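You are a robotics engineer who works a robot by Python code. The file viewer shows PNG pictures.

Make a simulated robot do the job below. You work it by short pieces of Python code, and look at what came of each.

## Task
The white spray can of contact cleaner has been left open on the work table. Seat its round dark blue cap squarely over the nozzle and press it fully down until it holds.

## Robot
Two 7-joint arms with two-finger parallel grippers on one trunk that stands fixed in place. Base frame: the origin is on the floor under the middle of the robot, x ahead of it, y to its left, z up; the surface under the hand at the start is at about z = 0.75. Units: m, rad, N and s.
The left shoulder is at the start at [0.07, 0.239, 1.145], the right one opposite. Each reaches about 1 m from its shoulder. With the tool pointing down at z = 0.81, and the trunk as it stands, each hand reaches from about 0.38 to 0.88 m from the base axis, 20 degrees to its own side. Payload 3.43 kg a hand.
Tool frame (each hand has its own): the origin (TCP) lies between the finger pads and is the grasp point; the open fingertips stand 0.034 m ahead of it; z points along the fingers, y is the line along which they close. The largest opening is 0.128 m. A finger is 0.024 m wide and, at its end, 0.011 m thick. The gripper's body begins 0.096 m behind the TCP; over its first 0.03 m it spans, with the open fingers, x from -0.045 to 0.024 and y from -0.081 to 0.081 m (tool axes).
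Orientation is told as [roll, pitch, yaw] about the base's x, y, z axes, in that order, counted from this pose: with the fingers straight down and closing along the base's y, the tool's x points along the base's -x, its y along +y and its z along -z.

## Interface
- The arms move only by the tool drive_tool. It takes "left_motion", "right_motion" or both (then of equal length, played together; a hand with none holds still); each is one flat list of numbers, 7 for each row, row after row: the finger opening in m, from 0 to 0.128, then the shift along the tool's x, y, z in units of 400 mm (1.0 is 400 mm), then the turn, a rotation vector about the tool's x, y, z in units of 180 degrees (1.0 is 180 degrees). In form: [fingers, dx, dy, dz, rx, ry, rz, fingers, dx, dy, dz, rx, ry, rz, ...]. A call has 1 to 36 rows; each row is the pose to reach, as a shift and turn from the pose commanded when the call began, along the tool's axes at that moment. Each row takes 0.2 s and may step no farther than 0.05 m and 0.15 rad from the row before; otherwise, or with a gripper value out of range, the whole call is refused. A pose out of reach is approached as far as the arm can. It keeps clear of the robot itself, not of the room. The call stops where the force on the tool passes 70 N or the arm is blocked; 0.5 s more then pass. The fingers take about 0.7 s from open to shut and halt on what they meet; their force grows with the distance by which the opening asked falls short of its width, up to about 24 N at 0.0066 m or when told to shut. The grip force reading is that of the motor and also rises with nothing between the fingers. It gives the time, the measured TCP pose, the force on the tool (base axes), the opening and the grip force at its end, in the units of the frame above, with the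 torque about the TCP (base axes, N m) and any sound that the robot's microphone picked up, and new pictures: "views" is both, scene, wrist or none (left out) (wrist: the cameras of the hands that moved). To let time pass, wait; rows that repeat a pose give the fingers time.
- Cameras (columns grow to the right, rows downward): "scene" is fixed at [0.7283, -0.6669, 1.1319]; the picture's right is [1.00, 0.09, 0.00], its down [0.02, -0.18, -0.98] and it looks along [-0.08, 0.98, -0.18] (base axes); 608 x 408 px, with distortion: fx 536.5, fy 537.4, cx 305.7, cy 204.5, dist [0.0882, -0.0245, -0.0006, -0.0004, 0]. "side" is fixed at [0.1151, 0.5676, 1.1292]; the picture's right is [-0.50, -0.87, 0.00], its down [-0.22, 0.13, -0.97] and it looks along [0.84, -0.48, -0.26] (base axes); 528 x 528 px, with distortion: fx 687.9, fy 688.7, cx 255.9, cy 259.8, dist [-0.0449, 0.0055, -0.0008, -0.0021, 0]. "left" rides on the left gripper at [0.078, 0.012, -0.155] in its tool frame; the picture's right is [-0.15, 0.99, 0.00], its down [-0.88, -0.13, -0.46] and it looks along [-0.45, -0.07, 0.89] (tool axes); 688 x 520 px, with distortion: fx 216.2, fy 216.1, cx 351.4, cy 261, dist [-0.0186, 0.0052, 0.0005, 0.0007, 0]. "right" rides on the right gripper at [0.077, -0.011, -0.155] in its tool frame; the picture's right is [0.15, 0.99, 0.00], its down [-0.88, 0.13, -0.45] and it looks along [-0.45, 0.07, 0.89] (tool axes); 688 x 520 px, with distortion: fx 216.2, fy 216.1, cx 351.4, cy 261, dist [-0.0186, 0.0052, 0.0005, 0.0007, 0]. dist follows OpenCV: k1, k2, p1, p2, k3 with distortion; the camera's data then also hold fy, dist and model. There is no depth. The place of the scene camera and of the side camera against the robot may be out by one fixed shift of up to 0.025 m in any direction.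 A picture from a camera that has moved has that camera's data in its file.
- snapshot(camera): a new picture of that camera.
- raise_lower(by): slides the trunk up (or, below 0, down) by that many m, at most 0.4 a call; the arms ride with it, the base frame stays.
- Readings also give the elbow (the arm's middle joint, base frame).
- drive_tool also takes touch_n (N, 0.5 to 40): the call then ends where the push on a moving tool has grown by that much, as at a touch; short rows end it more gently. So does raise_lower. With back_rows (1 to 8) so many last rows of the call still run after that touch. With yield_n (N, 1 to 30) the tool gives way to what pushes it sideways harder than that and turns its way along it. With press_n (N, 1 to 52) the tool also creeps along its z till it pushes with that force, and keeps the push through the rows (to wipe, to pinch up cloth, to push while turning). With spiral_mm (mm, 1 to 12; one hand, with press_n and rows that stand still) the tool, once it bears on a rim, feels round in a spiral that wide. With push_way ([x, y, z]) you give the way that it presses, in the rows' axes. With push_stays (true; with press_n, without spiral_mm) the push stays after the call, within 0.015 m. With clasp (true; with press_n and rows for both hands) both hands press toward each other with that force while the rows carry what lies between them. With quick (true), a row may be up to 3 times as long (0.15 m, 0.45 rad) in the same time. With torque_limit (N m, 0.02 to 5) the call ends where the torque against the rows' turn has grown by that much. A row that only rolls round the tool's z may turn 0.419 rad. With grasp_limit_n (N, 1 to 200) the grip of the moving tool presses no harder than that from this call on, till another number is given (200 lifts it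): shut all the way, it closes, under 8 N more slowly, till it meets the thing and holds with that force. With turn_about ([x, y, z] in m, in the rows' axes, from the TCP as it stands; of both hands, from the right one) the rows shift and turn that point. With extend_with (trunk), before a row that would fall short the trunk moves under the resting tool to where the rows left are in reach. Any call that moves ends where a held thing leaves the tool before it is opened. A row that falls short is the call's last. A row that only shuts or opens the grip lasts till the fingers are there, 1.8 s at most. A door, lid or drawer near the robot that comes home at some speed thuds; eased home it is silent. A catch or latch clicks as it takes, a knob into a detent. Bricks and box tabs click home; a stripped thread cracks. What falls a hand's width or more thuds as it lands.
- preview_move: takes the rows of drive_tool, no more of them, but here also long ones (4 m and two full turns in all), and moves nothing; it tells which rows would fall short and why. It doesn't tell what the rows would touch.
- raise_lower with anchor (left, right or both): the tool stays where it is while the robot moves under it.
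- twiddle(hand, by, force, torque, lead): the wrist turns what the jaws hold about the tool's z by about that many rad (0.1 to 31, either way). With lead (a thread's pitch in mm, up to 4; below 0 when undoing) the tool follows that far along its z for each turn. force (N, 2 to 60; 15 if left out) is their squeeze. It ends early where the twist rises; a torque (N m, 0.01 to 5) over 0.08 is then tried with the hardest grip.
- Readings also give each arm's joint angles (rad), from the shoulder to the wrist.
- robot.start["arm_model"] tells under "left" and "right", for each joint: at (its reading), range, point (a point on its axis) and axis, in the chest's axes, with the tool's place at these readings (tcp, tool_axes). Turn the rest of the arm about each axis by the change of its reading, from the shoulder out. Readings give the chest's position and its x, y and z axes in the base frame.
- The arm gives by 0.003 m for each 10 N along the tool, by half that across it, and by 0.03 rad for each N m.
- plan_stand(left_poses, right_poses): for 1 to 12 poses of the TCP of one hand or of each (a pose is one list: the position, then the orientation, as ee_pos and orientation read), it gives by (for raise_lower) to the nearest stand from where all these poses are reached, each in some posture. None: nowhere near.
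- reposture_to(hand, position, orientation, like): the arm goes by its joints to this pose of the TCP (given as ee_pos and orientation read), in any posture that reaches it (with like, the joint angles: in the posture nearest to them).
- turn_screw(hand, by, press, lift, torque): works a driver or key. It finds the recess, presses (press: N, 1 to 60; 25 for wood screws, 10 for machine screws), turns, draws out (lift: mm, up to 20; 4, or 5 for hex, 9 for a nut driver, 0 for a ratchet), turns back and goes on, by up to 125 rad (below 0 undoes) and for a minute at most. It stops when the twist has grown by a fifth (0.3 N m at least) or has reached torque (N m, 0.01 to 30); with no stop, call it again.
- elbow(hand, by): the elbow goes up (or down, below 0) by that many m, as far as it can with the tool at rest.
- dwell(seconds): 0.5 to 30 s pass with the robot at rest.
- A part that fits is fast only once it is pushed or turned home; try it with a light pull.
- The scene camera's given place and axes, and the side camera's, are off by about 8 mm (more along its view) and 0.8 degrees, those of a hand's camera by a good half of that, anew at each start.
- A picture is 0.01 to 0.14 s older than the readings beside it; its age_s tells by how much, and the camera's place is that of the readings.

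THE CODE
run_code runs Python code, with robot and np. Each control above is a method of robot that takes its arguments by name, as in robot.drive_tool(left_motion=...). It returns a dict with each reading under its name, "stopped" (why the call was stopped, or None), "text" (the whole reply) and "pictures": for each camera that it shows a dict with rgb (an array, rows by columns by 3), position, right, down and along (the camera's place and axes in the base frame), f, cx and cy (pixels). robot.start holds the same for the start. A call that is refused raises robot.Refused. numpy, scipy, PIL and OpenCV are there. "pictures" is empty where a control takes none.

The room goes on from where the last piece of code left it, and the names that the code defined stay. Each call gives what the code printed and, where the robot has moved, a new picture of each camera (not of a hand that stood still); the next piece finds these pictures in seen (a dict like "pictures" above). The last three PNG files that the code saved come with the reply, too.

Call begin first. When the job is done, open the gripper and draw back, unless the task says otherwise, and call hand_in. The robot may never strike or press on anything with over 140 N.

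Request:
begin()

```text
The code runs in /workdir/runs/start0.
clock: 0.0
left_ee_pos: [0.6308, 0.3876, 1.0439]
left_orientation: [0.001, 0.002, 0.001]
left_wrist_force: [0.2, -0.7, -0.2]
left_torque: [-0.01, -0.04, -0.01]
left_grip_width: 0.1279
left_finger_force: 0.0
left_joint angles: [1.585, 0.899, -1.21, 1.566, 1.576, -1.941, 0.67]
left_elbow: [0.3607, 0.5565, 1.1593]
right_ee_pos: [0.6818, -0.2367, 1.1357]
right_orientation: [-0.002, 0.001, 0.0]
right_wrist_force: [-0.8, 0.7, 0.3]
right_torque: [0.01, -0.01, 0.03]
right_grip_width: 0.1279
right_finger_force: 0.1
right_joint angles: [1.784, 0.548, -1.292, 1.312, -1.487, 1.99, -2.335]
right_elbow: [0.4391, -0.4352, 1.2334]
trunk travel left (down, up): [-0.625, 0.315]
chest position: [0.0057, 0.0012, 1.1441]
chest axes: [[1.0, -0.0002, -0.0046], [0.0002, 1.0, -0.0006], [0.0046, 0.0006, 1.0]]
at 0 s; pictures: scene, right, left, side
```

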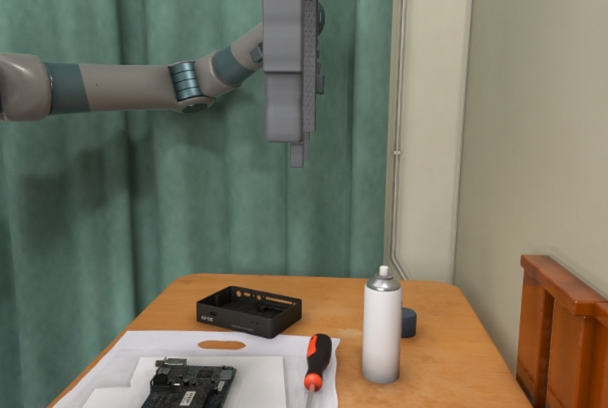

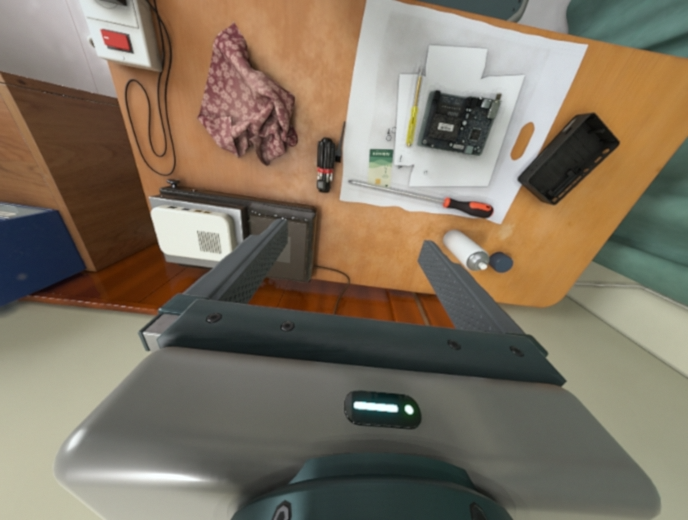

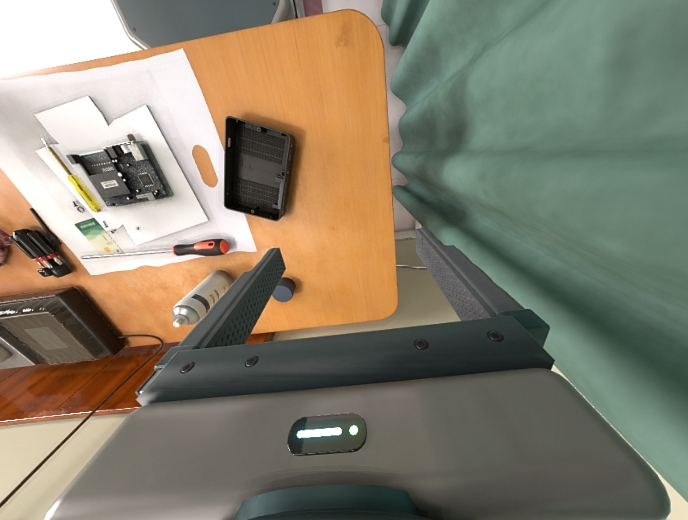

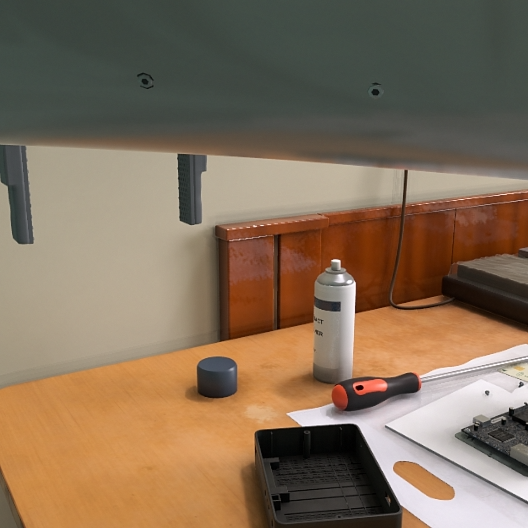

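```python
import cv2, pickle
from PIL import Image
from scipy.spatial.transform import Rotation as R
print(robot.start.keys())
P0=robot.start['pictures']
for k,v in P0.items():
    print(k,{a:(b if a!='rgb' else b.shape) for a,b in v.items()})
print(robot.start['arm_model'])
def crop(p,x0,y0,x1,y1,s,name):
    im=Image.fromarray(p['rgb'][y0:y1,x0:x1]).resize(((x1-x0)*s,(y1-y0)*s),Image.BICUBIC); im.save(name)
crop(P0['scene'],340,250,440,400,6,'a.png')
crop(P0['side'],180,240,380,410,5,'b.png')
crop(P0['right'],430,210,530,290,8,'c.png')
```

```text
dict_keys(['stopped', 'text', 'clock', 'left_ee_pos', 'left_orientation', 'left_wrist_force', 'left_torque', 'left_grip_width', 'left_finger_force', 'left_joint angles', 'left_elbow', 'right_ee_pos', 'right_orientation', 'right_wrist_force', 'right_torque', 'right_grip_width', 'right_finger_force', 'right_joint angles', 'right_elbow', 'trunk travel left (down, up)', 'chest position', 'chest axes', 'pictures', 'arm_model'])
scene {'position': array([ 0.7283, -0.6669,  1.1319]), 'right': array([0.9964, 0.0851, 0.    ]), 'down': array([ 0.0155, -0.1814, -0.9833]), 'along': array([-0.0837,  0.9797, -0.182 ]), 'f': 536.5, 'cx': 305.7, 'cy': 204.5, 'fy': 537.4, 'dist': array([ 0.0882, -0.0245, -0.0006, -0.0004,  0.    ]), 'model': 'radial', 'age_s': 0.042, 'rgb': (408, 608, 3)}
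right {'position': array([ 0.6029, -0.2483,  1.2908]), 'right': array([-1.468e-01,  9.891e-01, -2.000e-04]), 'down': array([0.8806, 0.1308, 0.4555]), 'along': array([ 0.4505,  0.0667, -0.8903]), 'f': 216.2, 'cx': 351.4, 'cy': 261.0, 'fy': 216.1, 'dist': array([-0.0186,  0.0052,  0.0005,  0.0007,  0.    ]), 'model': 'radial', 'age_s': 0.023, 'rgb': (520, 688, 3)}
left {'position': array([0.5542, 0.3982, 1.1981]), 'right': array([ 1.474e-01,  9.891e-01, -8.000e-04]), 'down': array([ 0.8805, -0.1309,  0.4556]), 'along': array([ 0.4505, -0.0679, -0.8903]), 'f': 216.2, 'cx': 351.4, 'cy': 261.0, 'fy': 216.1, 'dist': array([-0.0186,  0.0052,  0.0005,  0.0007,  0.    ]), 'model': 'radial', 'age_s': 0.038, 'rgb': (520, 688, 3)}
side {'position': array([0.1151, 0.5676, 1.1292]), 'right': array([-0.5016, -0.8651,  0.    ]), 'down': array([-0.222 ,  0.1287, -0.9665]), 'along': array([ 0.8361, -0.4848, -0.2566]), 'f': 687.9, 'cx': 255.9, 'cy': 259.8, 'fy': 688.7, 'dist': array([-0.0449,  0.0055, -0.0008, -0.0021,  0.    ]), 'model': 'radial', 'age_s': 0.021, 'rgb': (528, 528, 3)}
{'left': {'at': [1.58476, 0.89867, -1.20882, 1.56643, 1.57586, -1.94098, 0.66951], 'range': [[-1.15192, 2.96706], [-0.40143, 2.56563], [-2.56563, 2.56563], [0.03491, 2.51327], [-2.86234, 2.86234], [-2.00713, 2.00713], [-3.00197, 3.00197]], 'point': [[0.0647, 0.1626, 0.0008], [0.0647, 0.2388, 0.0008], [0.1447, 0.3393, 0.0024], [0.3551, 0.555, 0.0179], [0.4537, 0.5182, 0.0578], [0.6203, 0.3857, 0.1419], [0.6207, 0.3857, 0.0869]], 'axis': [[0.0, -1.0, -0.0006], [-0.0185, -0.0006, 0.9998], [-0.6225, -0.7825, -0.012], [0.2944, -0.2199, -0.93], [-0.7279, 0.579, -0.3673], [-0.6208, -0.784, -0.0057], [-0.0082, -0.0008, 1.0]], 'slides': [False, False, False, False, False, False, False], 'tcp': [0.6222, 0.3859, -0.0941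], 'tool_axes': [[-1.0, 0.0002, -0.0082], [0.0002, 1.0, 0.0008], [0.0082, 0.0008, -1.0]]}, 'right': {'at': [1.78425, 0.54768, -1.29224, 1.31179, -1.48737, 1.98915, -2.33455], 'range': [[-1.15192, 2.96706], [-0.40143, 2.56563], [-2.56563, 2.56563], [0.03491, 2.51327], [-2.86234, 2.86234], [-2.00713, 2.00713], [-3.00197, 3.00197]], 'point': [[0.0647, -0.164, 0.0006], [0.0647, -0.2401, 0.0005], [0.1718, -0.3071, 0.0242], [0.4358, -0.4365, 0.0918], [0.5262, -0.3887, 0.1388], [0.6701, -0.2377, 0.2331], [0.6705, -0.2376, 0.1781]], 'axis': [[0.0, -1.0, -0.0006], [0.2163, 0.0006, -0.9763], [0.8335, -0.5208, 0.1843], [-0.3478, -0.2353, 0.9076], [0.6284, 0.6598, 0.4119], [-0.7223, 0.6915, -0.0057], [0.0084, 0.0005, -1.0]], 'slides': [False, False, False, False, False, False, False], 'tcp': [0.672, -0.2375, -0.0029], 'tool_axes': [[-1.0, -0.0002, -0.0084], [-0.0002, 1.0, 0.0005], [0.0084, 0.0005, -1.0]]}}
at 0 s; pictures: a.png, b.png, c.png
```

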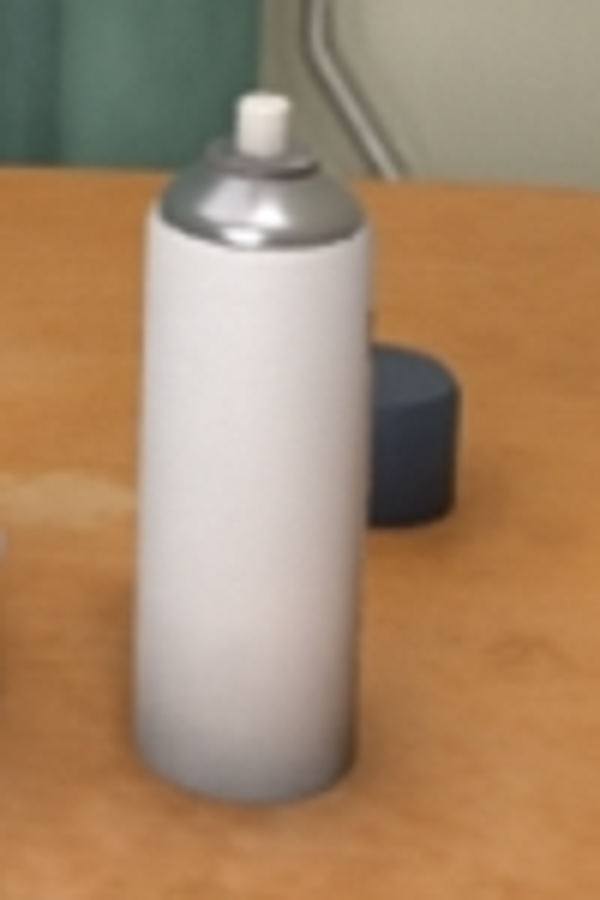

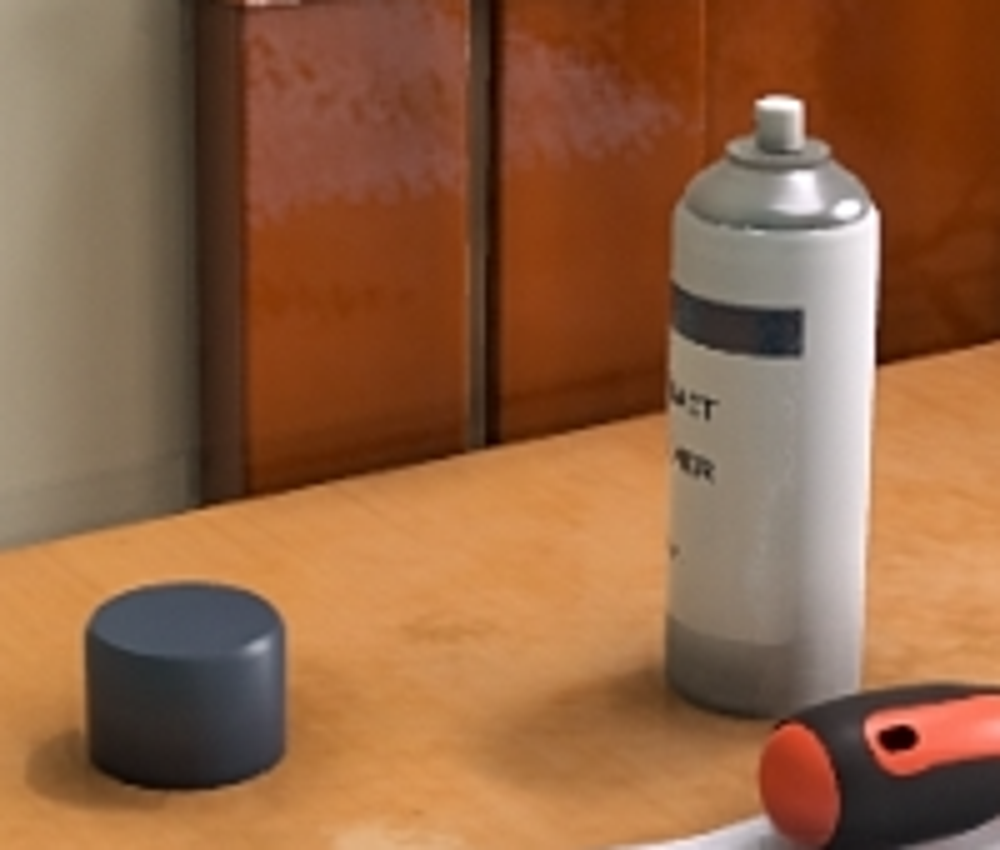

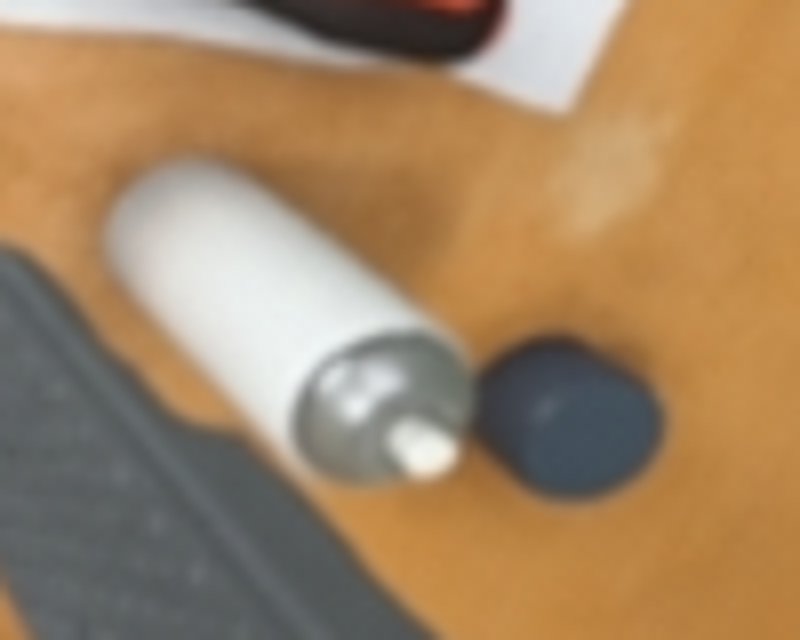

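```python
def K(p): return np.array([[p['f'],0,p['cx']],[0,p['fy'],p['cy']],[0,0,1.]])
def Rc(p): return np.array([p['right'],p['down'],p['along']])
def ray(p,u,v):
    n=cv2.undistortPoints(np.array([[[u,v]]],float),K(p),np.array(p['dist'],float))[0,0]
    d=Rc(p).T@np.array([n[0],n[1],1]); return np.array(p['position']),d/np.linalg.norm(d)
def proj(p,X):
    X=np.atleast_2d(X).astype(float)
    c=(X-p['position'])@Rc(p).T
    uv,_=cv2.projectPoints(c,np.zeros(3),np.zeros(3),K(p),np.array(p['dist'],float)); return uv[:,0]
def tri(rays):
    A=np.zeros((3,3));b=np.zeros(3)
    for o,d in rays:
        M=np.eye(3)-np.outer(d,d);A+=M;b+=M@o
    X=np.linalg.solve(A,b)
    return X,[np.linalg.norm(np.cross(X-o,d)).round(4) for o,d in rays]
def onz(p,u,v,z):
    o,d=ray(p,u,v); return o+d*(z-o[2])/d[2]
rs=[ray(P0['scene'],383.7,266.2),ray(P0['side'],335.5,260.1),ray(P0['right'],483,266.4),ray(P0['left'],177,323)]
print(tri(rs),tri(rs[2:]),tri(rs[:2]))
rs=[ray(P0['side'],216.7,363.5),ray(P0['right'],502.6,264.5),ray(P0['left'],283,293)]
print(tri(rs),tri(rs[1:]))
print(onz(P0['side'],332.5,374,.75),onz(P0['scene'],380.5,374,.75),onz(P0['side'],217,389,.75))
crop(P0['left'],160,250,320,340,6,'a.png')
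```

```text
(array([0.77631051, 0.05665868, 0.90866897]), [np.float64(0.0038), np.float64(0.0109), np.float64(0.0101), np.float64(0.005)]) (array([0.7743264 , 0.04861041, 0.90684838]), [np.float64(0.004), np.float64(0.004)]) (array([0.77626258, 0.06972067, 0.90955292]), [np.float64(0.0012), np.float64(0.0012)])
(array([0.82112691, 0.20207063, 0.78170478]), [np.float64(0.0113), np.float64(0.0104), np.float64(0.0065)]) (array([0.81740712, 0.19581628, 0.78210775]), [np.float64(0.006), np.float64(0.006)])
[0.79039515 0.05868584 0.75      ] [0.77419857 0.06269351 0.75      ] [0.82695791 0.21141349 0.75      ]
at 0 s; pictures: a.png
```

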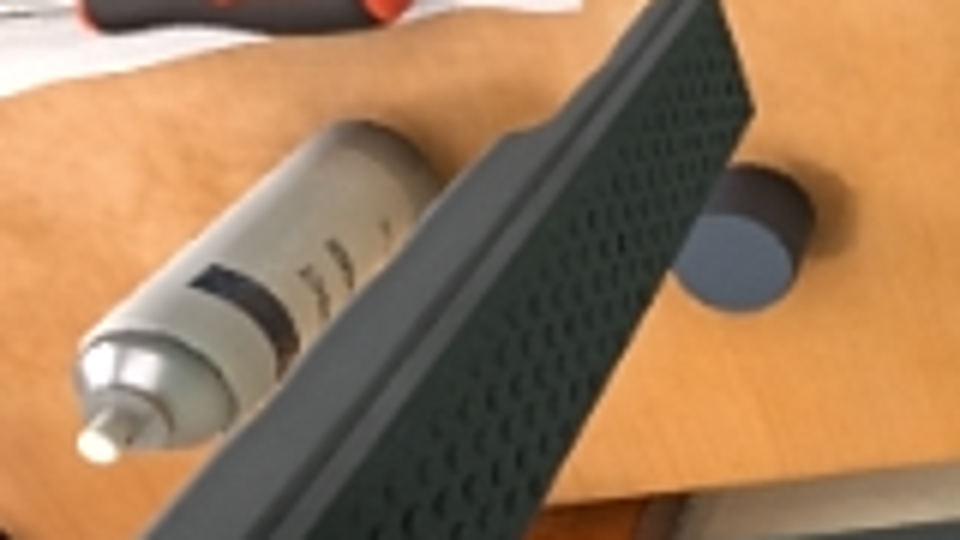

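```python
R0=np.diag([-1.,1,-1])
def rot(o): return R.from_euler('xyz',o).as_matrix()@R0
def ori(M): return R.from_matrix(M@R0.T).as_euler('xyz')
S={'last':robot.start}
def pose(h):
    r=S['last']; return np.array(r[h+'_ee_pos'],float),rot(r[h+'_orientation'])
G={'left':0.128,'right':0.128}
def rows_to(h,p,M=None,g=None,step=0.03,astep=0.1,hold=0,n=None):
    p0,M0=pose(h)
    if M is None: M=M0
    if g is None: g=G[h]
    d=M0.T@(np.array(p)-p0); rv=R.from_matrix(M0.T@M).as_rotvec()
    if n is None: n=int(max(1,np.ceil(np.linalg.norm(d)/step),np.ceil(np.linalg.norm(rv)/astep)))
    out=[]
    for i in list(range(1,n+1))+[n]*hold:
        t=i/n; out+= [g]+list(d*t/0.4)+list(rv*t/np.pi)
    return [float(x) for x in out]
def show(r,hs=('left',)):
    print('stopped:',r['stopped'],'t',r['clock'])
    for h in hs:
        print(h,r[h+'_ee_pos'],r[h+'_orientation'],'F',r[h+'_wrist_force'],'T',r[h+'_torque'],'w',r[h+'_grip_width'],'gf',r[h+'_finger_force'])
def go(h,p,M=None,g=None,step=0.03,astep=0.1,hold=0,n=None,**kw):
    if g is not None: G[h]=g
    r=robot.drive_tool(**{h+'_motion':rows_to(h,p,M,g,step,astep,hold,n)},**kw)
    S['last']=r; show(r,(h,)); return r
def pv(h,p,M=None):
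    r=robot.preview_move(**{h+'_motion':rows_to(h,p,M)}); print(r['text'])
V=[]
def snap(c,tag=''):
    r=robot.snapshot(camera=c); p=r['pictures'][c]; p['tag']=tag;p['cam']=c
    if c in('left','right'): p['pose']=pose(c)
    V.append(p); return p
pv('left',[0.80,0.2,0.98],R0)
pv('left',[0.82,0.2,0.79],R0)
pv('left',[0.777,0.055,0.95],R0)
r=go('left',[0.78,0.2,0.98],R0,hold=2)
print(r['text'])
p=snap('left')
```

```text
every row is in reach
every row is in reach
every row is in reach
stopped: None t 3.2
left [0.7781, 0.1983, 0.9831] [0.001, 0.002, 0.001] F [-1.2, -0.2, 0.1] T [-0.01, -0.01, -0.03] w 0.1279 gf 0.0
clock: 3.2
left_ee_pos: [0.7781, 0.1983, 0.9831]
left_orientation: [0.001, 0.002, 0.001]
left_wrist_force: [-1.2, -0.2, 0.1]
left_mean force: [0.32, -0.12, 0.24]
left_torque: [-0.01, -0.01, -0.03]
left_grip_width: 0.1279
left_finger_force: 0.0
left_joint angles: [1.639, 0.368, -1.47, 0.979, 1.552, -1.707, 0.611]
left_elbow: [0.4786, 0.3639, 1.1785]
right_ee_pos: [0.6828, -0.2375, 1.1356]
right_orientation: [-0.002, 0.003, 0.0]
right_wrist_force: [0.4, 0.8, -0.6]
right_mean force: [-0.21, 0.08, 0.04]
right_torque: [-0.01, -0.02, 0.0]
right_grip_width: 0.1279
right_finger_force: 0.0
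right_joint angles: [1.782, 0.55, -1.292, 1.316, -1.487, 1.988, -2.332]
right_elbow: [0.4391, -0.4352, 1.2334]
left joints allow a turn about the tool's z of: [3.491, -2.443]
trunk travel left (down, up): [-0.625, 0.315]
chest position: [0.0056, -0.0001, 1.146]
chest axes: [[1.0, 0.0, -0.0052], [0.0, 1.0, 0.0002], [0.0052, -0.0002, 1.0]]
at 3 s; pictures: scene, left, side
```

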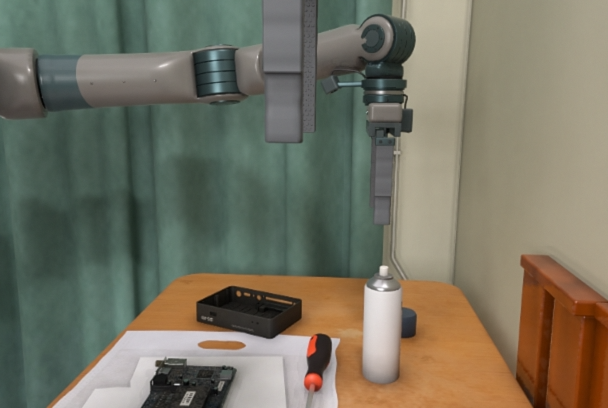

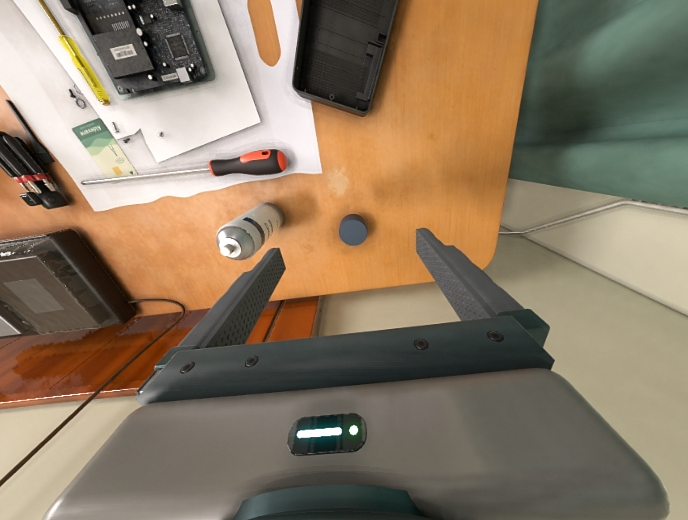

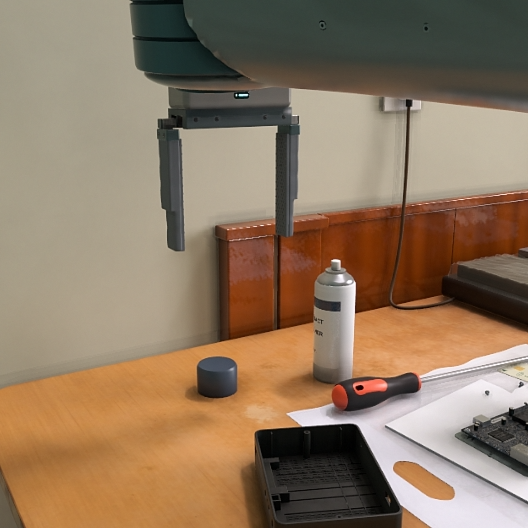

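```python
print(tri([ray(P0['scene'],521,256),ray(P0['side'],217,227)]))
def Y(a,pitch=0,roll=0): return rot([roll,pitch,np.radians(a)])
for pos,a in [([0.79,0.12,0.98],0),([0.78,0.10,0.98],-50),([0.78,0.10,0.98],-95),([0.78,0.12,0.98],60)]:
    pv('left',pos,Y(a))
r=go('left',[0.77,0.07,0.985],Y(0),hold=2); snap('left')
r=go('left',[0.78,0.10,0.985],Y(-50),hold=2); snap('left')
Image.fromarray(V[-2]['rgb']).save('a.png')
```

```text
(array([0.97923058, 0.12960622, 0.91654269]), [np.float64(0.0046), np.float64(0.0046)])
every row is in reach
every row is in reach
every row is in reach
every row is in reach
stopped: None t 4.9
left [0.7699, 0.0711, 0.985] [0.003, 0.002, 0.001] F [1.0, 0.0, -0.1] T [0.01, -0.03, 0.02] w 0.1279 gf 0.1
stopped: None t 7.2
left [0.7801, 0.0975, 0.9848] [0.002, -0.004, -0.877] F [-0.3, 0.8, 0.3] T [0.01, 0.01, 0.03] w 0.1279 gf 0.1
at 7 s; pictures: scene, left, side, a.png
```

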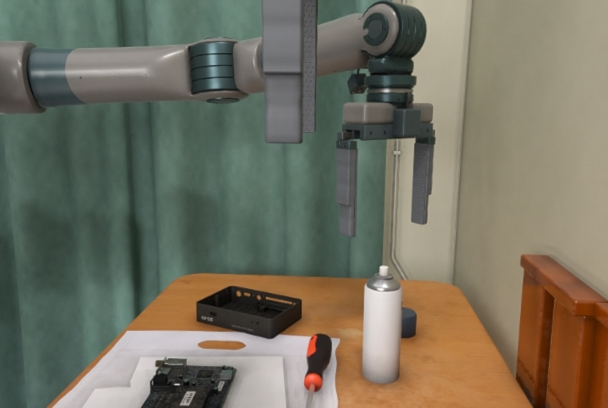

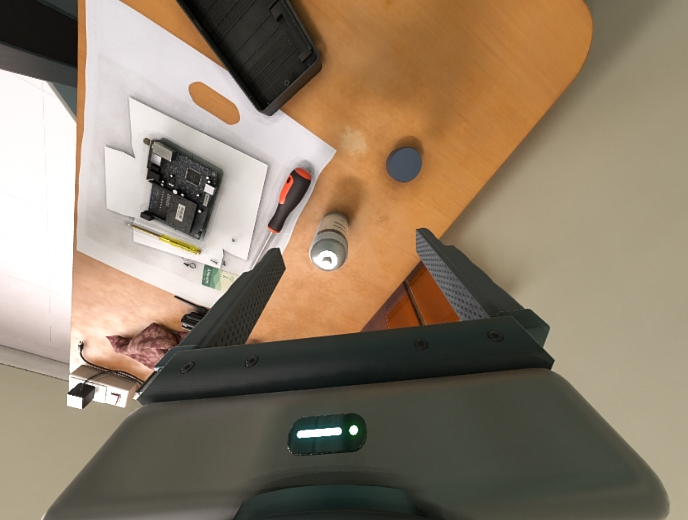

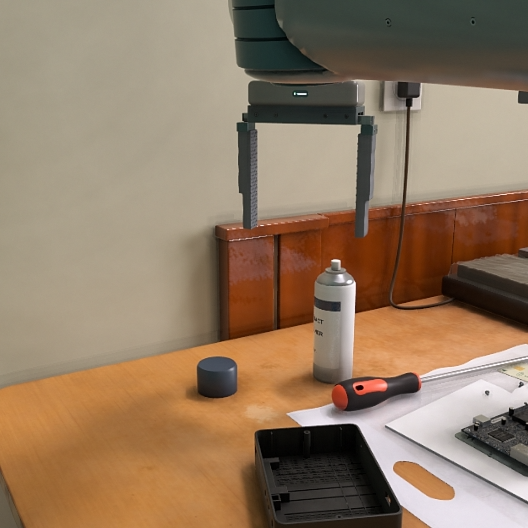

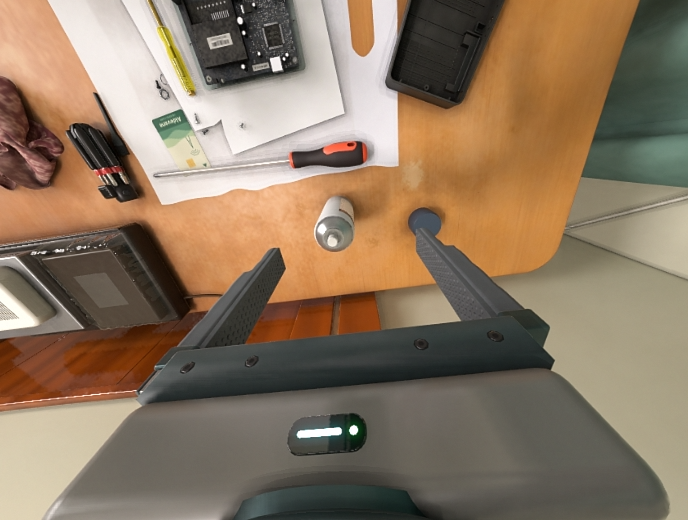

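```python
r=go('left',[0.77,0.09,0.985],Y(-100),hold=2); snap('left')
r=go('left',[0.72,0.12,0.985],Y(-25),hold=2); snap('left')
r=go('left',[0.77,0.11,0.985],Y(40),hold=2); snap('left')
r=go('left',[0.78,0.11,0.985],Y(85),hold=2); snap('left')
r=go('left',[0.76,0.12,0.985],Y(0,pitch=0.25),hold=2); snap('left')
r=go('left',[0.76,0.15,0.985],Y(0,roll=-0.3),hold=2); snap('left')
r=go('left',[0.78,0.20,0.98],Y(0),hold=2); snap('left')
Image.fromarray(np.vstack([np.hstack([V[3]['rgb'],V[5]['rgb']]),np.hstack([V[6]['rgb'],V[7]['rgb']])])).save('a.png')
```

```text
stopped: None t 9.6
left [0.7716, 0.091, 0.9839] [-0.002, 0.0, -1.745] F [0.5, -0.4, 0.8] T [0.01, -0.03, 0.0] w 0.1279 gf 0.1
stopped: None t 12.9
left [0.7186, 0.1202, 0.984] [0.001, -0.004, -0.432] F [-0.5, -0.7, 0.5] T [0.02, 0.0, 0.01] w 0.1279 gf 0.1
stopped: None t 15.9
left [0.7705, 0.1104, 0.9864] [0.0, 0.004, 0.697] F [-0.2, -0.5, 0.2] T [0.03, 0.0, 0.0] w 0.1279 gf 0.1
stopped: None t 18.1
left [0.7805, 0.1092, 0.9843] [-0.002, -0.004, 1.482] F [-0.3, 0.0, 0.1] T [0.02, -0.02, 0.0] w 0.1279 gf 0.1
stopped: None t 22.4
left [0.7601, 0.1222, 0.9849] [-0.005, 0.25, -0.004] F [0.2, 0.6, 0.1] T [0.02, 0.01, -0.03] w 0.1279 gf 0.0
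stopped: None t 24.8
left [0.7596, 0.1493, 0.9846] [-0.297, 0.003, 0.002] F [0.0, 0.4, -0.4] T [-0.03, 0.01, -0.01] w 0.1279 gf 0.1
stopped: None t 26.2
left [0.7813, 0.1987, 0.981] [-0.002, 0.002, -0.002] F [-0.2, 0.0, 0.0] T [0.01, 0.0, 0.0] w 0.1279 gf 0.0
at 26 s; pictures: scene, left, side, a.png
```

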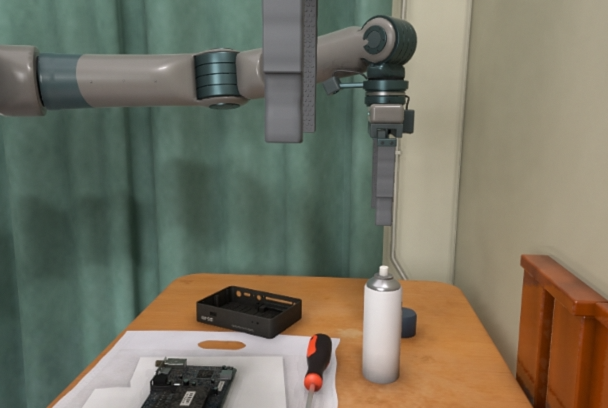

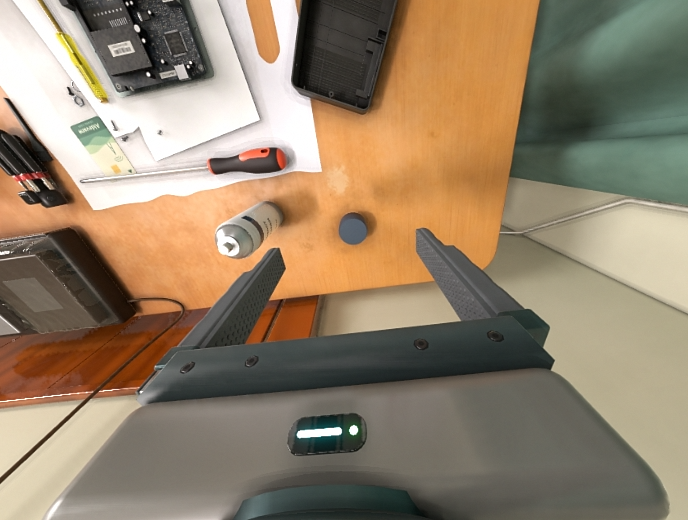

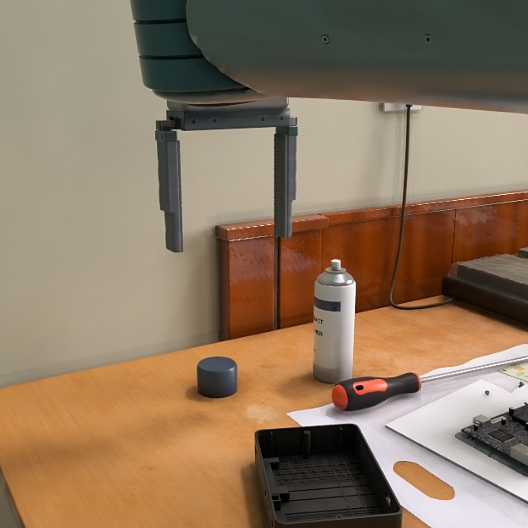

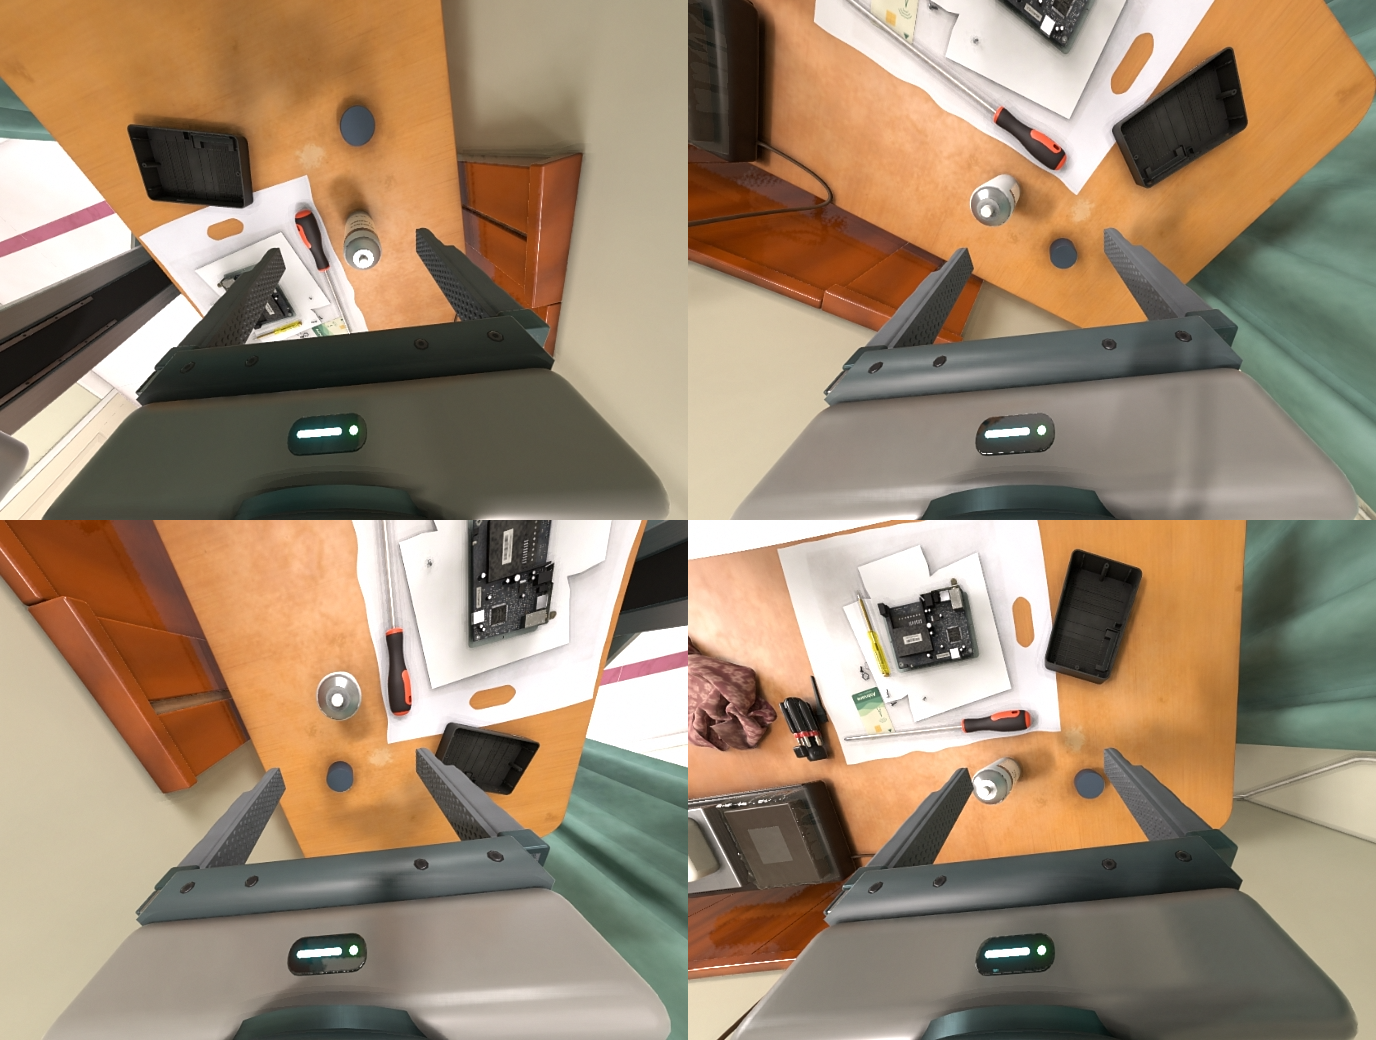

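```python
P0['left']['pose']=(np.array(robot.start['left_ee_pos']),rot(robot.start['left_orientation']));P0['left']['cam']='left'
L=[P0['left']]+[v for v in V if v['cam']=='left']
for v in L:
    p,M=v['pose']; print((M.T@(v['position']-p)).round(4), R.from_matrix(M.T@Rc(v).T).as_rotvec().round(4))
# gripper mask
gm=np.full((520,688),255,np.uint8)
cv2.fillPoly(gm,[np.array([[0,520],[20,500],[130,385],[160,340],[235,265],[272,240],[292,250],[290,275],[258,338],[450,315],[410,255],[410,222],[440,228],[470,255],[555,312],[565,365],[688,480],[688,520]])],0)
xs=np.arange(0.35,0.95,0.001);ys=np.arange(-0.3,0.45,0.001)
GX,GY=np.meshgrid(xs,ys,indexing='ij')
GP=np.stack([GX.ravel(),GY.ravel(),np.full(GX.size,0.752)],1)
def proj2(pos,Rm,p,X):
    c=(X-pos)@Rm.T; x=c[:,0]/c[:,2];y=c[:,1]/c[:,2];k1,k2,p1,p2,k3=p['dist'];r2=x*x+y*y
    f=1+k1*r2+k2*r2*r2
    return np.stack([p['f']*(x*f+2*p1*x*y+p2*(r2+2*x*x))+p['cx'],p['fy']*(y*f+p1*(r2+2*y*y)+2*p2*x*y)+p['cy']],1)
sift=cv2.SIFT_create(contrastThreshold=0.02)
FE=[]
for v in L:
    uv=proj2(v['position'],Rc(v),v,GP).reshape(GX.shape+(2,)).astype(np.float32)
    o=cv2.remap(v['rgb'],uv[...,0],uv[...,1],cv2.INTER_CUBIC); m=cv2.remap(gm,uv[...,0],uv[...,1],cv2.INTER_NEAREST)
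    m=cv2.erode(m,np.ones((15,15),np.uint8))
    kp,de=sift.detectAndCompute(cv2.cvtColor(o,cv2.COLOR_RGB2GRAY),m)
    q=np.array([k.pt for k in kp]); sz=np.array([k.size for k in kp])
    W=np.stack([xs[0]+q[:,1]*.001,ys[0]+q[:,0]*.001,np.full(len(q),.752)],1)
    ok=sz<14
    FE.append((proj2(v['position'],Rc(v),v,W)[ok],de[ok],W[ok])); print(ok.sum(),end=' ')
bf=cv2.BFMatcher()
par={}
def find(a):
    while par.setdefault(a,a)!=a: a=par[a]
    return a
for i in range(len(L)):
    for j in range(i):
        for m,n in bf.knnMatch(FE[i][1],FE[j][1],k=2):
            if m.distance<0.7*n.distance and np.linalg.norm(FE[i][2][m.queryIdx]-FE[j][2][m.trainIdx])<0.03:
                par[find((i,m.queryIdx))]=find((j,m.trainIdx))
tr={}
for a in list(par): tr.setdefault(find(a),[]).append(a)
TR=[t for t in tr.values() if len(t)>=3 and len(set(a[0] for a in t))==len(t)]
print(len(TR),np.bincount([a[0] for t in TR for a in t]))
```

```text
[ 0.0769  0.0108 -0.154 ] [-0.3498 -0.4088  1.6834]
[ 0.0764  0.0109 -0.1551] [-0.3494 -0.4058  1.6822]
[ 0.0767  0.0115 -0.1558] [-0.348  -0.4089  1.6841]
[ 0.0772  0.0126 -0.1541] [-0.3464 -0.4043  1.6848]
[ 0.079   0.012  -0.1563] [-0.3508 -0.4055  1.6816]
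[ 0.0777  0.0114 -0.1564] [-0.3498 -0.4043  1.6803]
[ 0.0774  0.0117 -0.1549] [-0.3519 -0.4059  1.6809]
[ 0.0769  0.0124 -0.1541] [-0.3487 -0.4064  1.6817]
[ 0.0777  0.0098 -0.1549] [-0.3495 -0.4021  1.6838]
[ 0.0772  0.0114 -0.1551] [-0.3469 -0.4065  1.6829]
[ 0.0789  0.0121 -0.1549] [-0.3503 -0.4068  1.681 ]
1076 708 707 901 583 994 496 752 1186 915 752 438 [111 241 192 204  60 239  68  94 234 236 229]
at 26 s; pictures: none, as the robot has not moved
```

```python
from scipy.optimize import least_squares
from scipy.sparse import lil_matrix
def orth(M):
    u,s,vt=np.linalg.svd(M);return u@vt
def campose(v,m,e=None):
    Rm=orth(Rc(v)); pos=np.array(v['position'])+Rm.T@m[:3]; Rm=R.from_rotvec(m[3:6]).as_matrix().T@Rm
    if e is not None:
        pos=pos+e[:3]; Rm=Rm@R.from_rotvec(e[3:]).as_matrix().T
    return pos,Rm
obs=np.array([(k,a[0],*FE[a[0]][0][a[1]]) for k,t in enumerate(TR) for a in t])
X0=np.array([tri([ray(L[a[0]],*FE[a[0]][0][a[1]]) for a in t])[0] for t in TR])
def BA(obs,X0,free,sp=0.001,sr=0.003):
    nv=len(L);ne=6*nv if free else 0
    ti=obs[:,0].astype(int);vi=obs[:,1].astype(int)
    def f(x):
        m=x[:6];E=x[6:6+ne].reshape(-1,6);X=x[6+ne:].reshape(-1,3);res=np.zeros((len(obs),2))
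        for i,v in enumerate(L):
            s=vi==i;pos,Rm=campose(v,m,E[i] if free else None);res[s]=proj2(pos,Rm,v,X[ti[s]])-obs[s,2:]
        return np.r_[res.ravel()/0.3,m/np.array([.004]*3+[.008]*3),(E/np.array([sp]*3+[sr]*3)).ravel()]
    x0=np.r_[np.zeros(6+ne),X0.ravel()]
    J=lil_matrix((2*len(obs)+6+ne,len(x0)),dtype=int);J[:2*len(obs),:6]=1
    for k in range(len(obs)):
        J[2*k:2*k+2,6+ne+3*ti[k]:9+ne+3*ti[k]]=1
        if free:J[2*k:2*k+2,6+6*vi[k]:12+6*vi[k]]=1
    for k in range(6+ne):J[2*len(obs)+k,k]=1
    s=least_squares(f,x0,jac_sparsity=J,loss='soft_l1',x_scale='jac',max_nfev=60)
    res=s.fun[:2*len(obs)].reshape(-1,2)*.3
    return s.x[:6],s.x[6:6+ne].reshape(-1,6),s.x[6+ne:].reshape(-1,3),np.linalg.norm(res,axis=1)
m,E,X,res=BA(obs,X0,False)
print(m.round(4),np.median(res))
bad=set(obs[res>1.5,0]);ob2=obs[[o[0] not in bad for o in obs]]
m,E,X,res=BA(ob2,X,False);print(m.round(4),np.median(res),len(ob2)); m_fix=m
m2,E,X2,res=BA(ob2,X,True);print(m2.round(4),np.median(res));print(E.round(4))
good=np.unique(ob2[:,0]).astype(int);print(np.percentile(X2[good,2],[5,15,25,50,75]))
```

```text
[ 0.0036 -0.0027 -0.0027  0.0084  0.0052 -0.0051] 0.38269287009234676
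[ 0.0036 -0.0027 -0.0027  0.0083  0.0053 -0.0052] 0.321361184365382 1146
[ 0.003  -0.0047 -0.002   0.0036  0.0063 -0.0055] 0.1805971018273559
[[ 0.0005  0.      0.0004  0.0002  0.0007  0.0004]
 [-0.0013  0.0008 -0.0001 -0.0006  0.0005 -0.    ]
 [ 0.0007 -0.0004 -0.0001  0.0014  0.0019  0.0014]
 [-0.0003  0.0003  0.0001 -0.0007 -0.001   0.0024]
 [-0.0004  0.0007 -0.0004 -0.001  -0.0005 -0.0011]
 [ 0.0003 -0.0008 -0.0009  0.0011 -0.0016 -0.0012]
 [-0.0003 -0.0001 -0.0001 -0.001  -0.0002 -0.0006]
 [-0.0008 -0.0007  0.0001  0.0009 -0.0021 -0.0008]
 [ 0.0005  0.0003  0.0006 -0.0006 -0.0008 -0.001 ]
 [ 0.0003 -0.0002 -0.0001  0.0008  0.002   0.0012]
 [ 0.0004 -0.0001  0.0004 -0.001   0.0006  0.0004]]
[0.74802447 0.75013714 0.75168264 0.76108945 0.76742127]
at 26 s; pictures: none, as the robot has not moved
```

```python
ML=m2.copy()
def corr(v,m,e=None):
    w=dict(v);pos,Rm=campose(v,m,e);w['position']=pos;w['right'],w['down'],w['along']=Rm;return w
LC=[corr(v,m2,E[i]) for i,v in enumerate(L)]
def circ(x,y,z,r,n=72):
    a=np.linspace(0,2*np.pi,n,endpoint=False);return np.stack([x+r*np.cos(a),y+r*np.sin(a),np.full(n,z)],1)
def pj(v,X): return proj2(np.array(v['position']),Rc(v),v,np.atleast_2d(X))
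def tile(v,C,curves,half=32,s=6):
    c=np.round(pj(v,np.array(C))[0]).astype(int)
    pad=cv2.copyMakeBorder(v['rgb'],200,200,200,200,cv2.BORDER_CONSTANT)
    im=cv2.resize(pad[c[1]-half+200:c[1]+half+200,c[0]-half+200:c[0]+half+200],None,fx=s,fy=s,interpolation=cv2.INTER_CUBIC)
    for cu in curves:
        for q in (pj(v,cu)-c+half+0.5)*s-0.5: cv2.circle(im,(int(round(q[0])),int(round(q[1]))),1,(255,0,0),-1)
    return im
def grid(ims,nc,name):
    while len(ims)%nc: ims=ims+[np.zeros_like(ims[0])]
    Image.fromarray(np.vstack([np.hstack(ims[i:i+nc]) for i in range(0,len(ims),nc)])).save(name)
from scipy.ndimage import map_coordinates
from scipy.spatial import ConvexHull
def capedges(v,c):
    # subpixel outline of the blue cap against the wood
    im=v['rgb'].astype(float);f=(im[...,0]-im[...,2])
    q=pj(v,np.array(c))[0];pts=[]
    for a in np.linspace(0,2*np.pi,48,endpoint=False):
        t=np.arange(0,30,.1);d=np.array([np.cos(a),np.sin(a)]);uv=q+t[:,None]*d
        g=map_coordinates(im[...,0],[uv[:,1],uv[:,0]],order=1);ff=map_coordinates(f,[uv[:,1],uv[:,0]],order=1)
        k=np.argmax(ff>35)
        if k<40 or k>250 or not gm[int(uv[k,1]),int(uv[k,0])]: continue
        lo=g[k-25];hi=g[k+20];kk=k-25+np.argmax(g[k-25:k+21]>(lo+hi)/2)
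        if hi-lo>40: pts.append(uv[kk])
    return np.array(pts)
def hulld(v,X,pts):
    h=ConvexHull(pj(v,X));return (pts@h.equations[:,:2].T+h.equations[:,2]).max(1)
CE=[capedges(v,[0.82,0.2,0.77]) for v in LC];print([len(c) for c in CE])
def fcap(x): return np.concatenate([hulld(v,np.vstack([circ(x[0],x[1],x[2],x[3]),circ(x[0],x[1],0.75,x[3])]),c) for v,c in zip(LC,CE) if len(c)])
s=least_squares(fcap,[.82,.2,.785,.025],loss='soft_l1',f_scale=.3,x_scale=.001);cap=s.x;print(cap,np.median(abs(s.fun)))
grid([tile(v,[*cap[:2],.77],[circ(*cap,n=24),circ(*cap[:2],.75,cap[3],n=24)],half=26) for v in LC],4,'a.png')
grid([tile(v,[.777,.055,.88],[],half=36,s=5) for v in LC],4,'b.png')
print([np.round(pj(v,np.array([.777,.055,.88]))[0]).astype(int)-36 for v in LC])
```

```text
[23, 41, 28, 39, 42, 26, 48, 48, 41, 25, 40]
[0.8197429  0.19986731 0.77920149 0.025289  ] 0.13358419836156799
[array([151, 278]), array([201, 206]), array([300, 197]), array([292, 216]), array([325, 216]), array([296, 247]), array([270, 171]), array([303, 145]), array([268, 230]), array([272, 203]), array([200, 204])]
at 26 s; pictures: a.png, b.png
```

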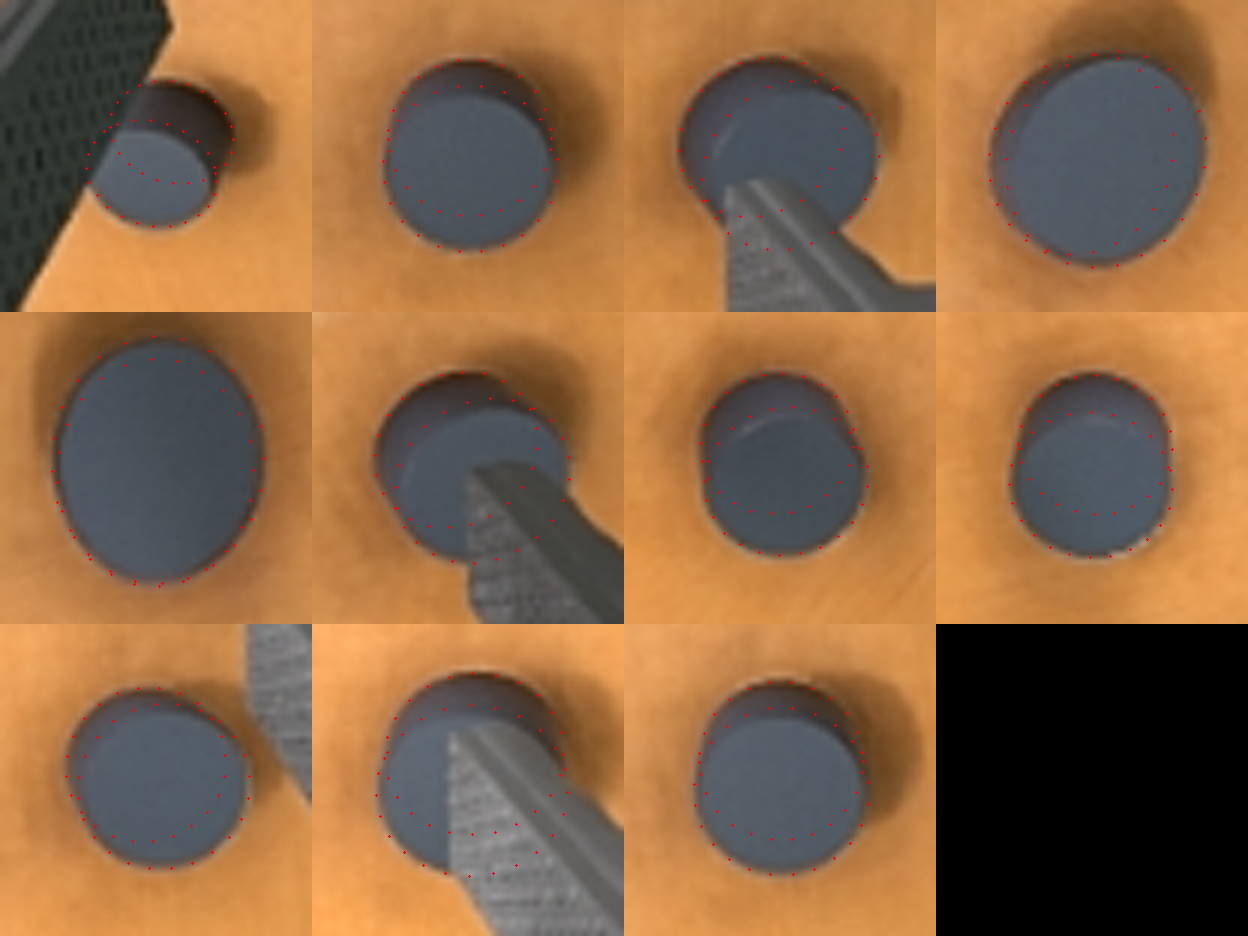

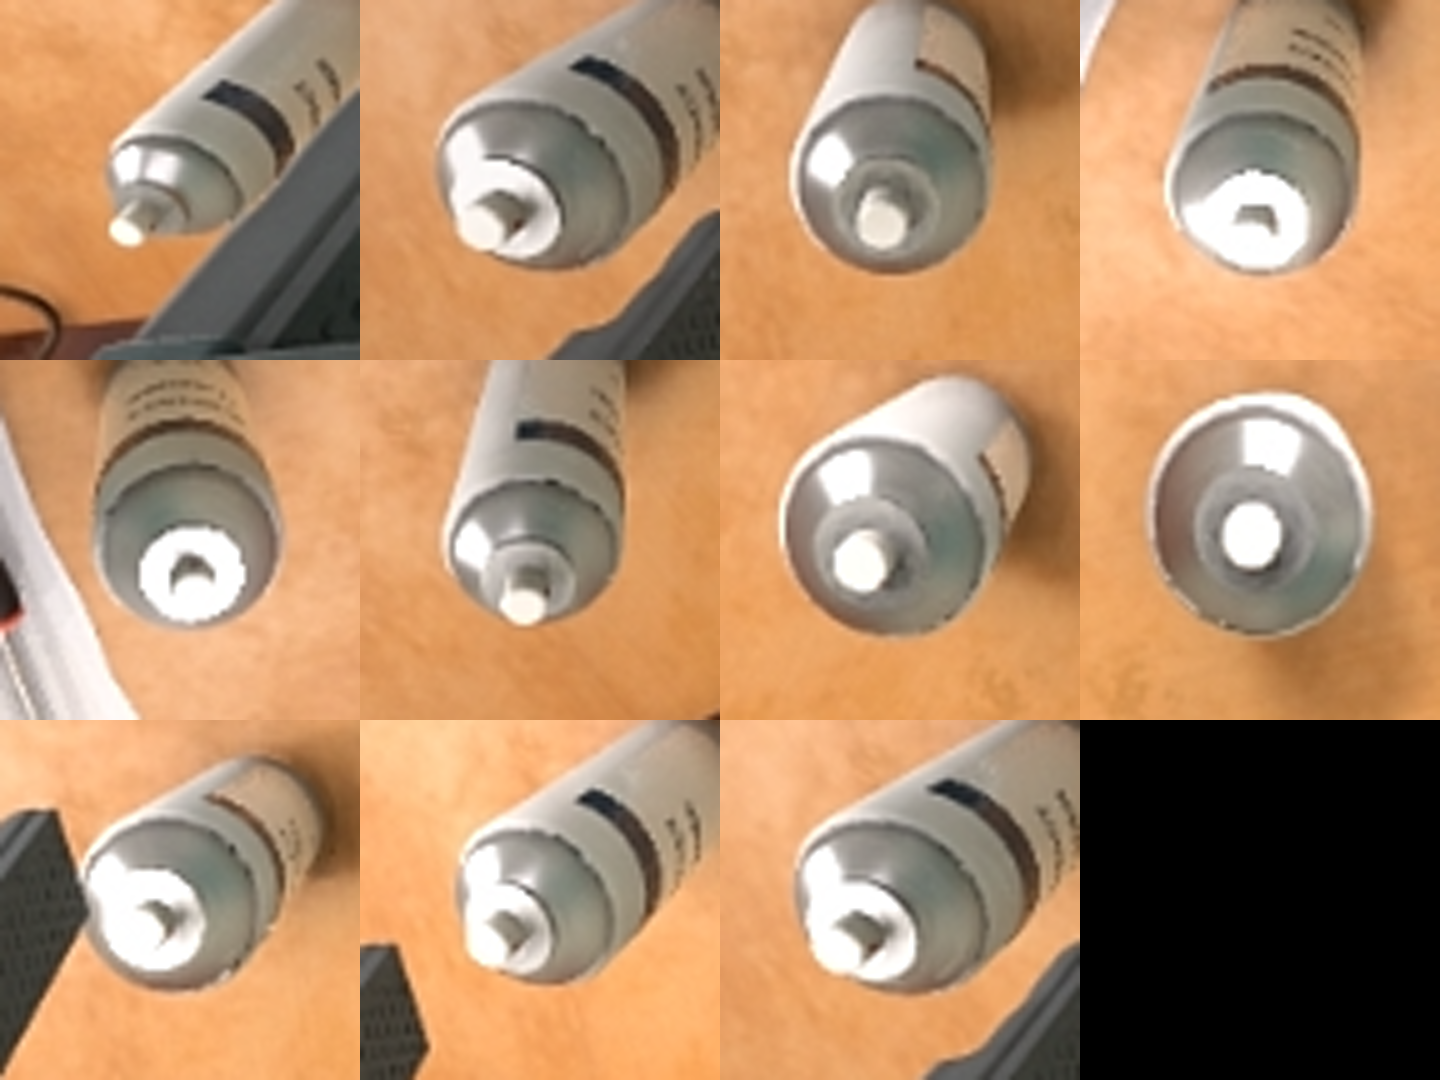

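```python
nz={0:(126,232),1:(121,228),2:(161,223),5:(163,243),6:(142,201),7:(171,176),9:(129,225),10:(118,231)}
rs=[]
for i,q in nz.items():
    o=np.round(pj(LC[i],np.array([.777,.055,.88]))[0]).astype(int)-36
    rs.append(ray(LC[i],*((np.array(q)+.5)/5-.5+o)))
noz,e=tri(rs);print(noz,e)
def canedges(v,c):
    im=v['rgb'].astype(float);f=cv2.GaussianBlur((im[...,0]-im[...,2]),(0,0),.5)
    q=pj(v,np.array(c))[0];pts=[]
    for a in np.linspace(0,2*np.pi,72,endpoint=False):
        t=np.arange(0,40,.1);d=np.array([np.cos(a),np.sin(a)]);uv=q+t[:,None]*d
        ff=map_coordinates(f,[uv[:,1],uv[:,0]],order=1)
        k=np.argmax(ff>75)
        if k<40 or k>350 or not gm[int(uv[k,1]),int(uv[k,0])]: continue
        lo=ff[k-30];hi=ff[k+25];kk=k-30+np.argmax(ff[k-30:k+26]>(lo+hi)/2)
        if hi-lo>60: pts.append(uv[kk])
    return np.array(pts)
KE=[canedges(v,[noz[0],noz[1],0.87]) for v in LC];print([len(c) for c in KE])
def canm(x): return np.vstack([circ(x[0],x[1],x[2],x[3]),circ(x[0],x[1],0.75,x[3]),circ(x[0],x[1],x[2]+.013,.014)])
def fcan(x): return np.concatenate([hulld(v,canm(x),c) for v,c in zip(LC,KE) if len(c)])
s=least_squares(fcan,[*noz[:2],.88,.026],loss='cauchy',f_scale=.3,x_scale=.001);can=s.x;print(can,np.median(abs(s.fun)))
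grid([tile(v,[.777,.055,.88],[circ(*can,n=30),circ(*can[:2],noz[2],.006,n=12),circ(*can[:2],.75,can[3],n=24)],half=36,s=5) for v in LC],4,'b.png')
```

```text
[0.77799156 0.05110408 0.90498469] [np.float64(0.0005), np.float64(0.0006), np.float64(0.0003), np.float64(0.0003), np.float64(0.0008), np.float64(0.001), np.float64(0.0008), np.float64(0.0006)]
[32, 47, 58, 57, 55, 59, 58, 72, 40, 59, 58]
[0.77808394 0.0510338  0.87578311 0.02602432] 0.1996101817009901
at 26 s; pictures: b.png
```

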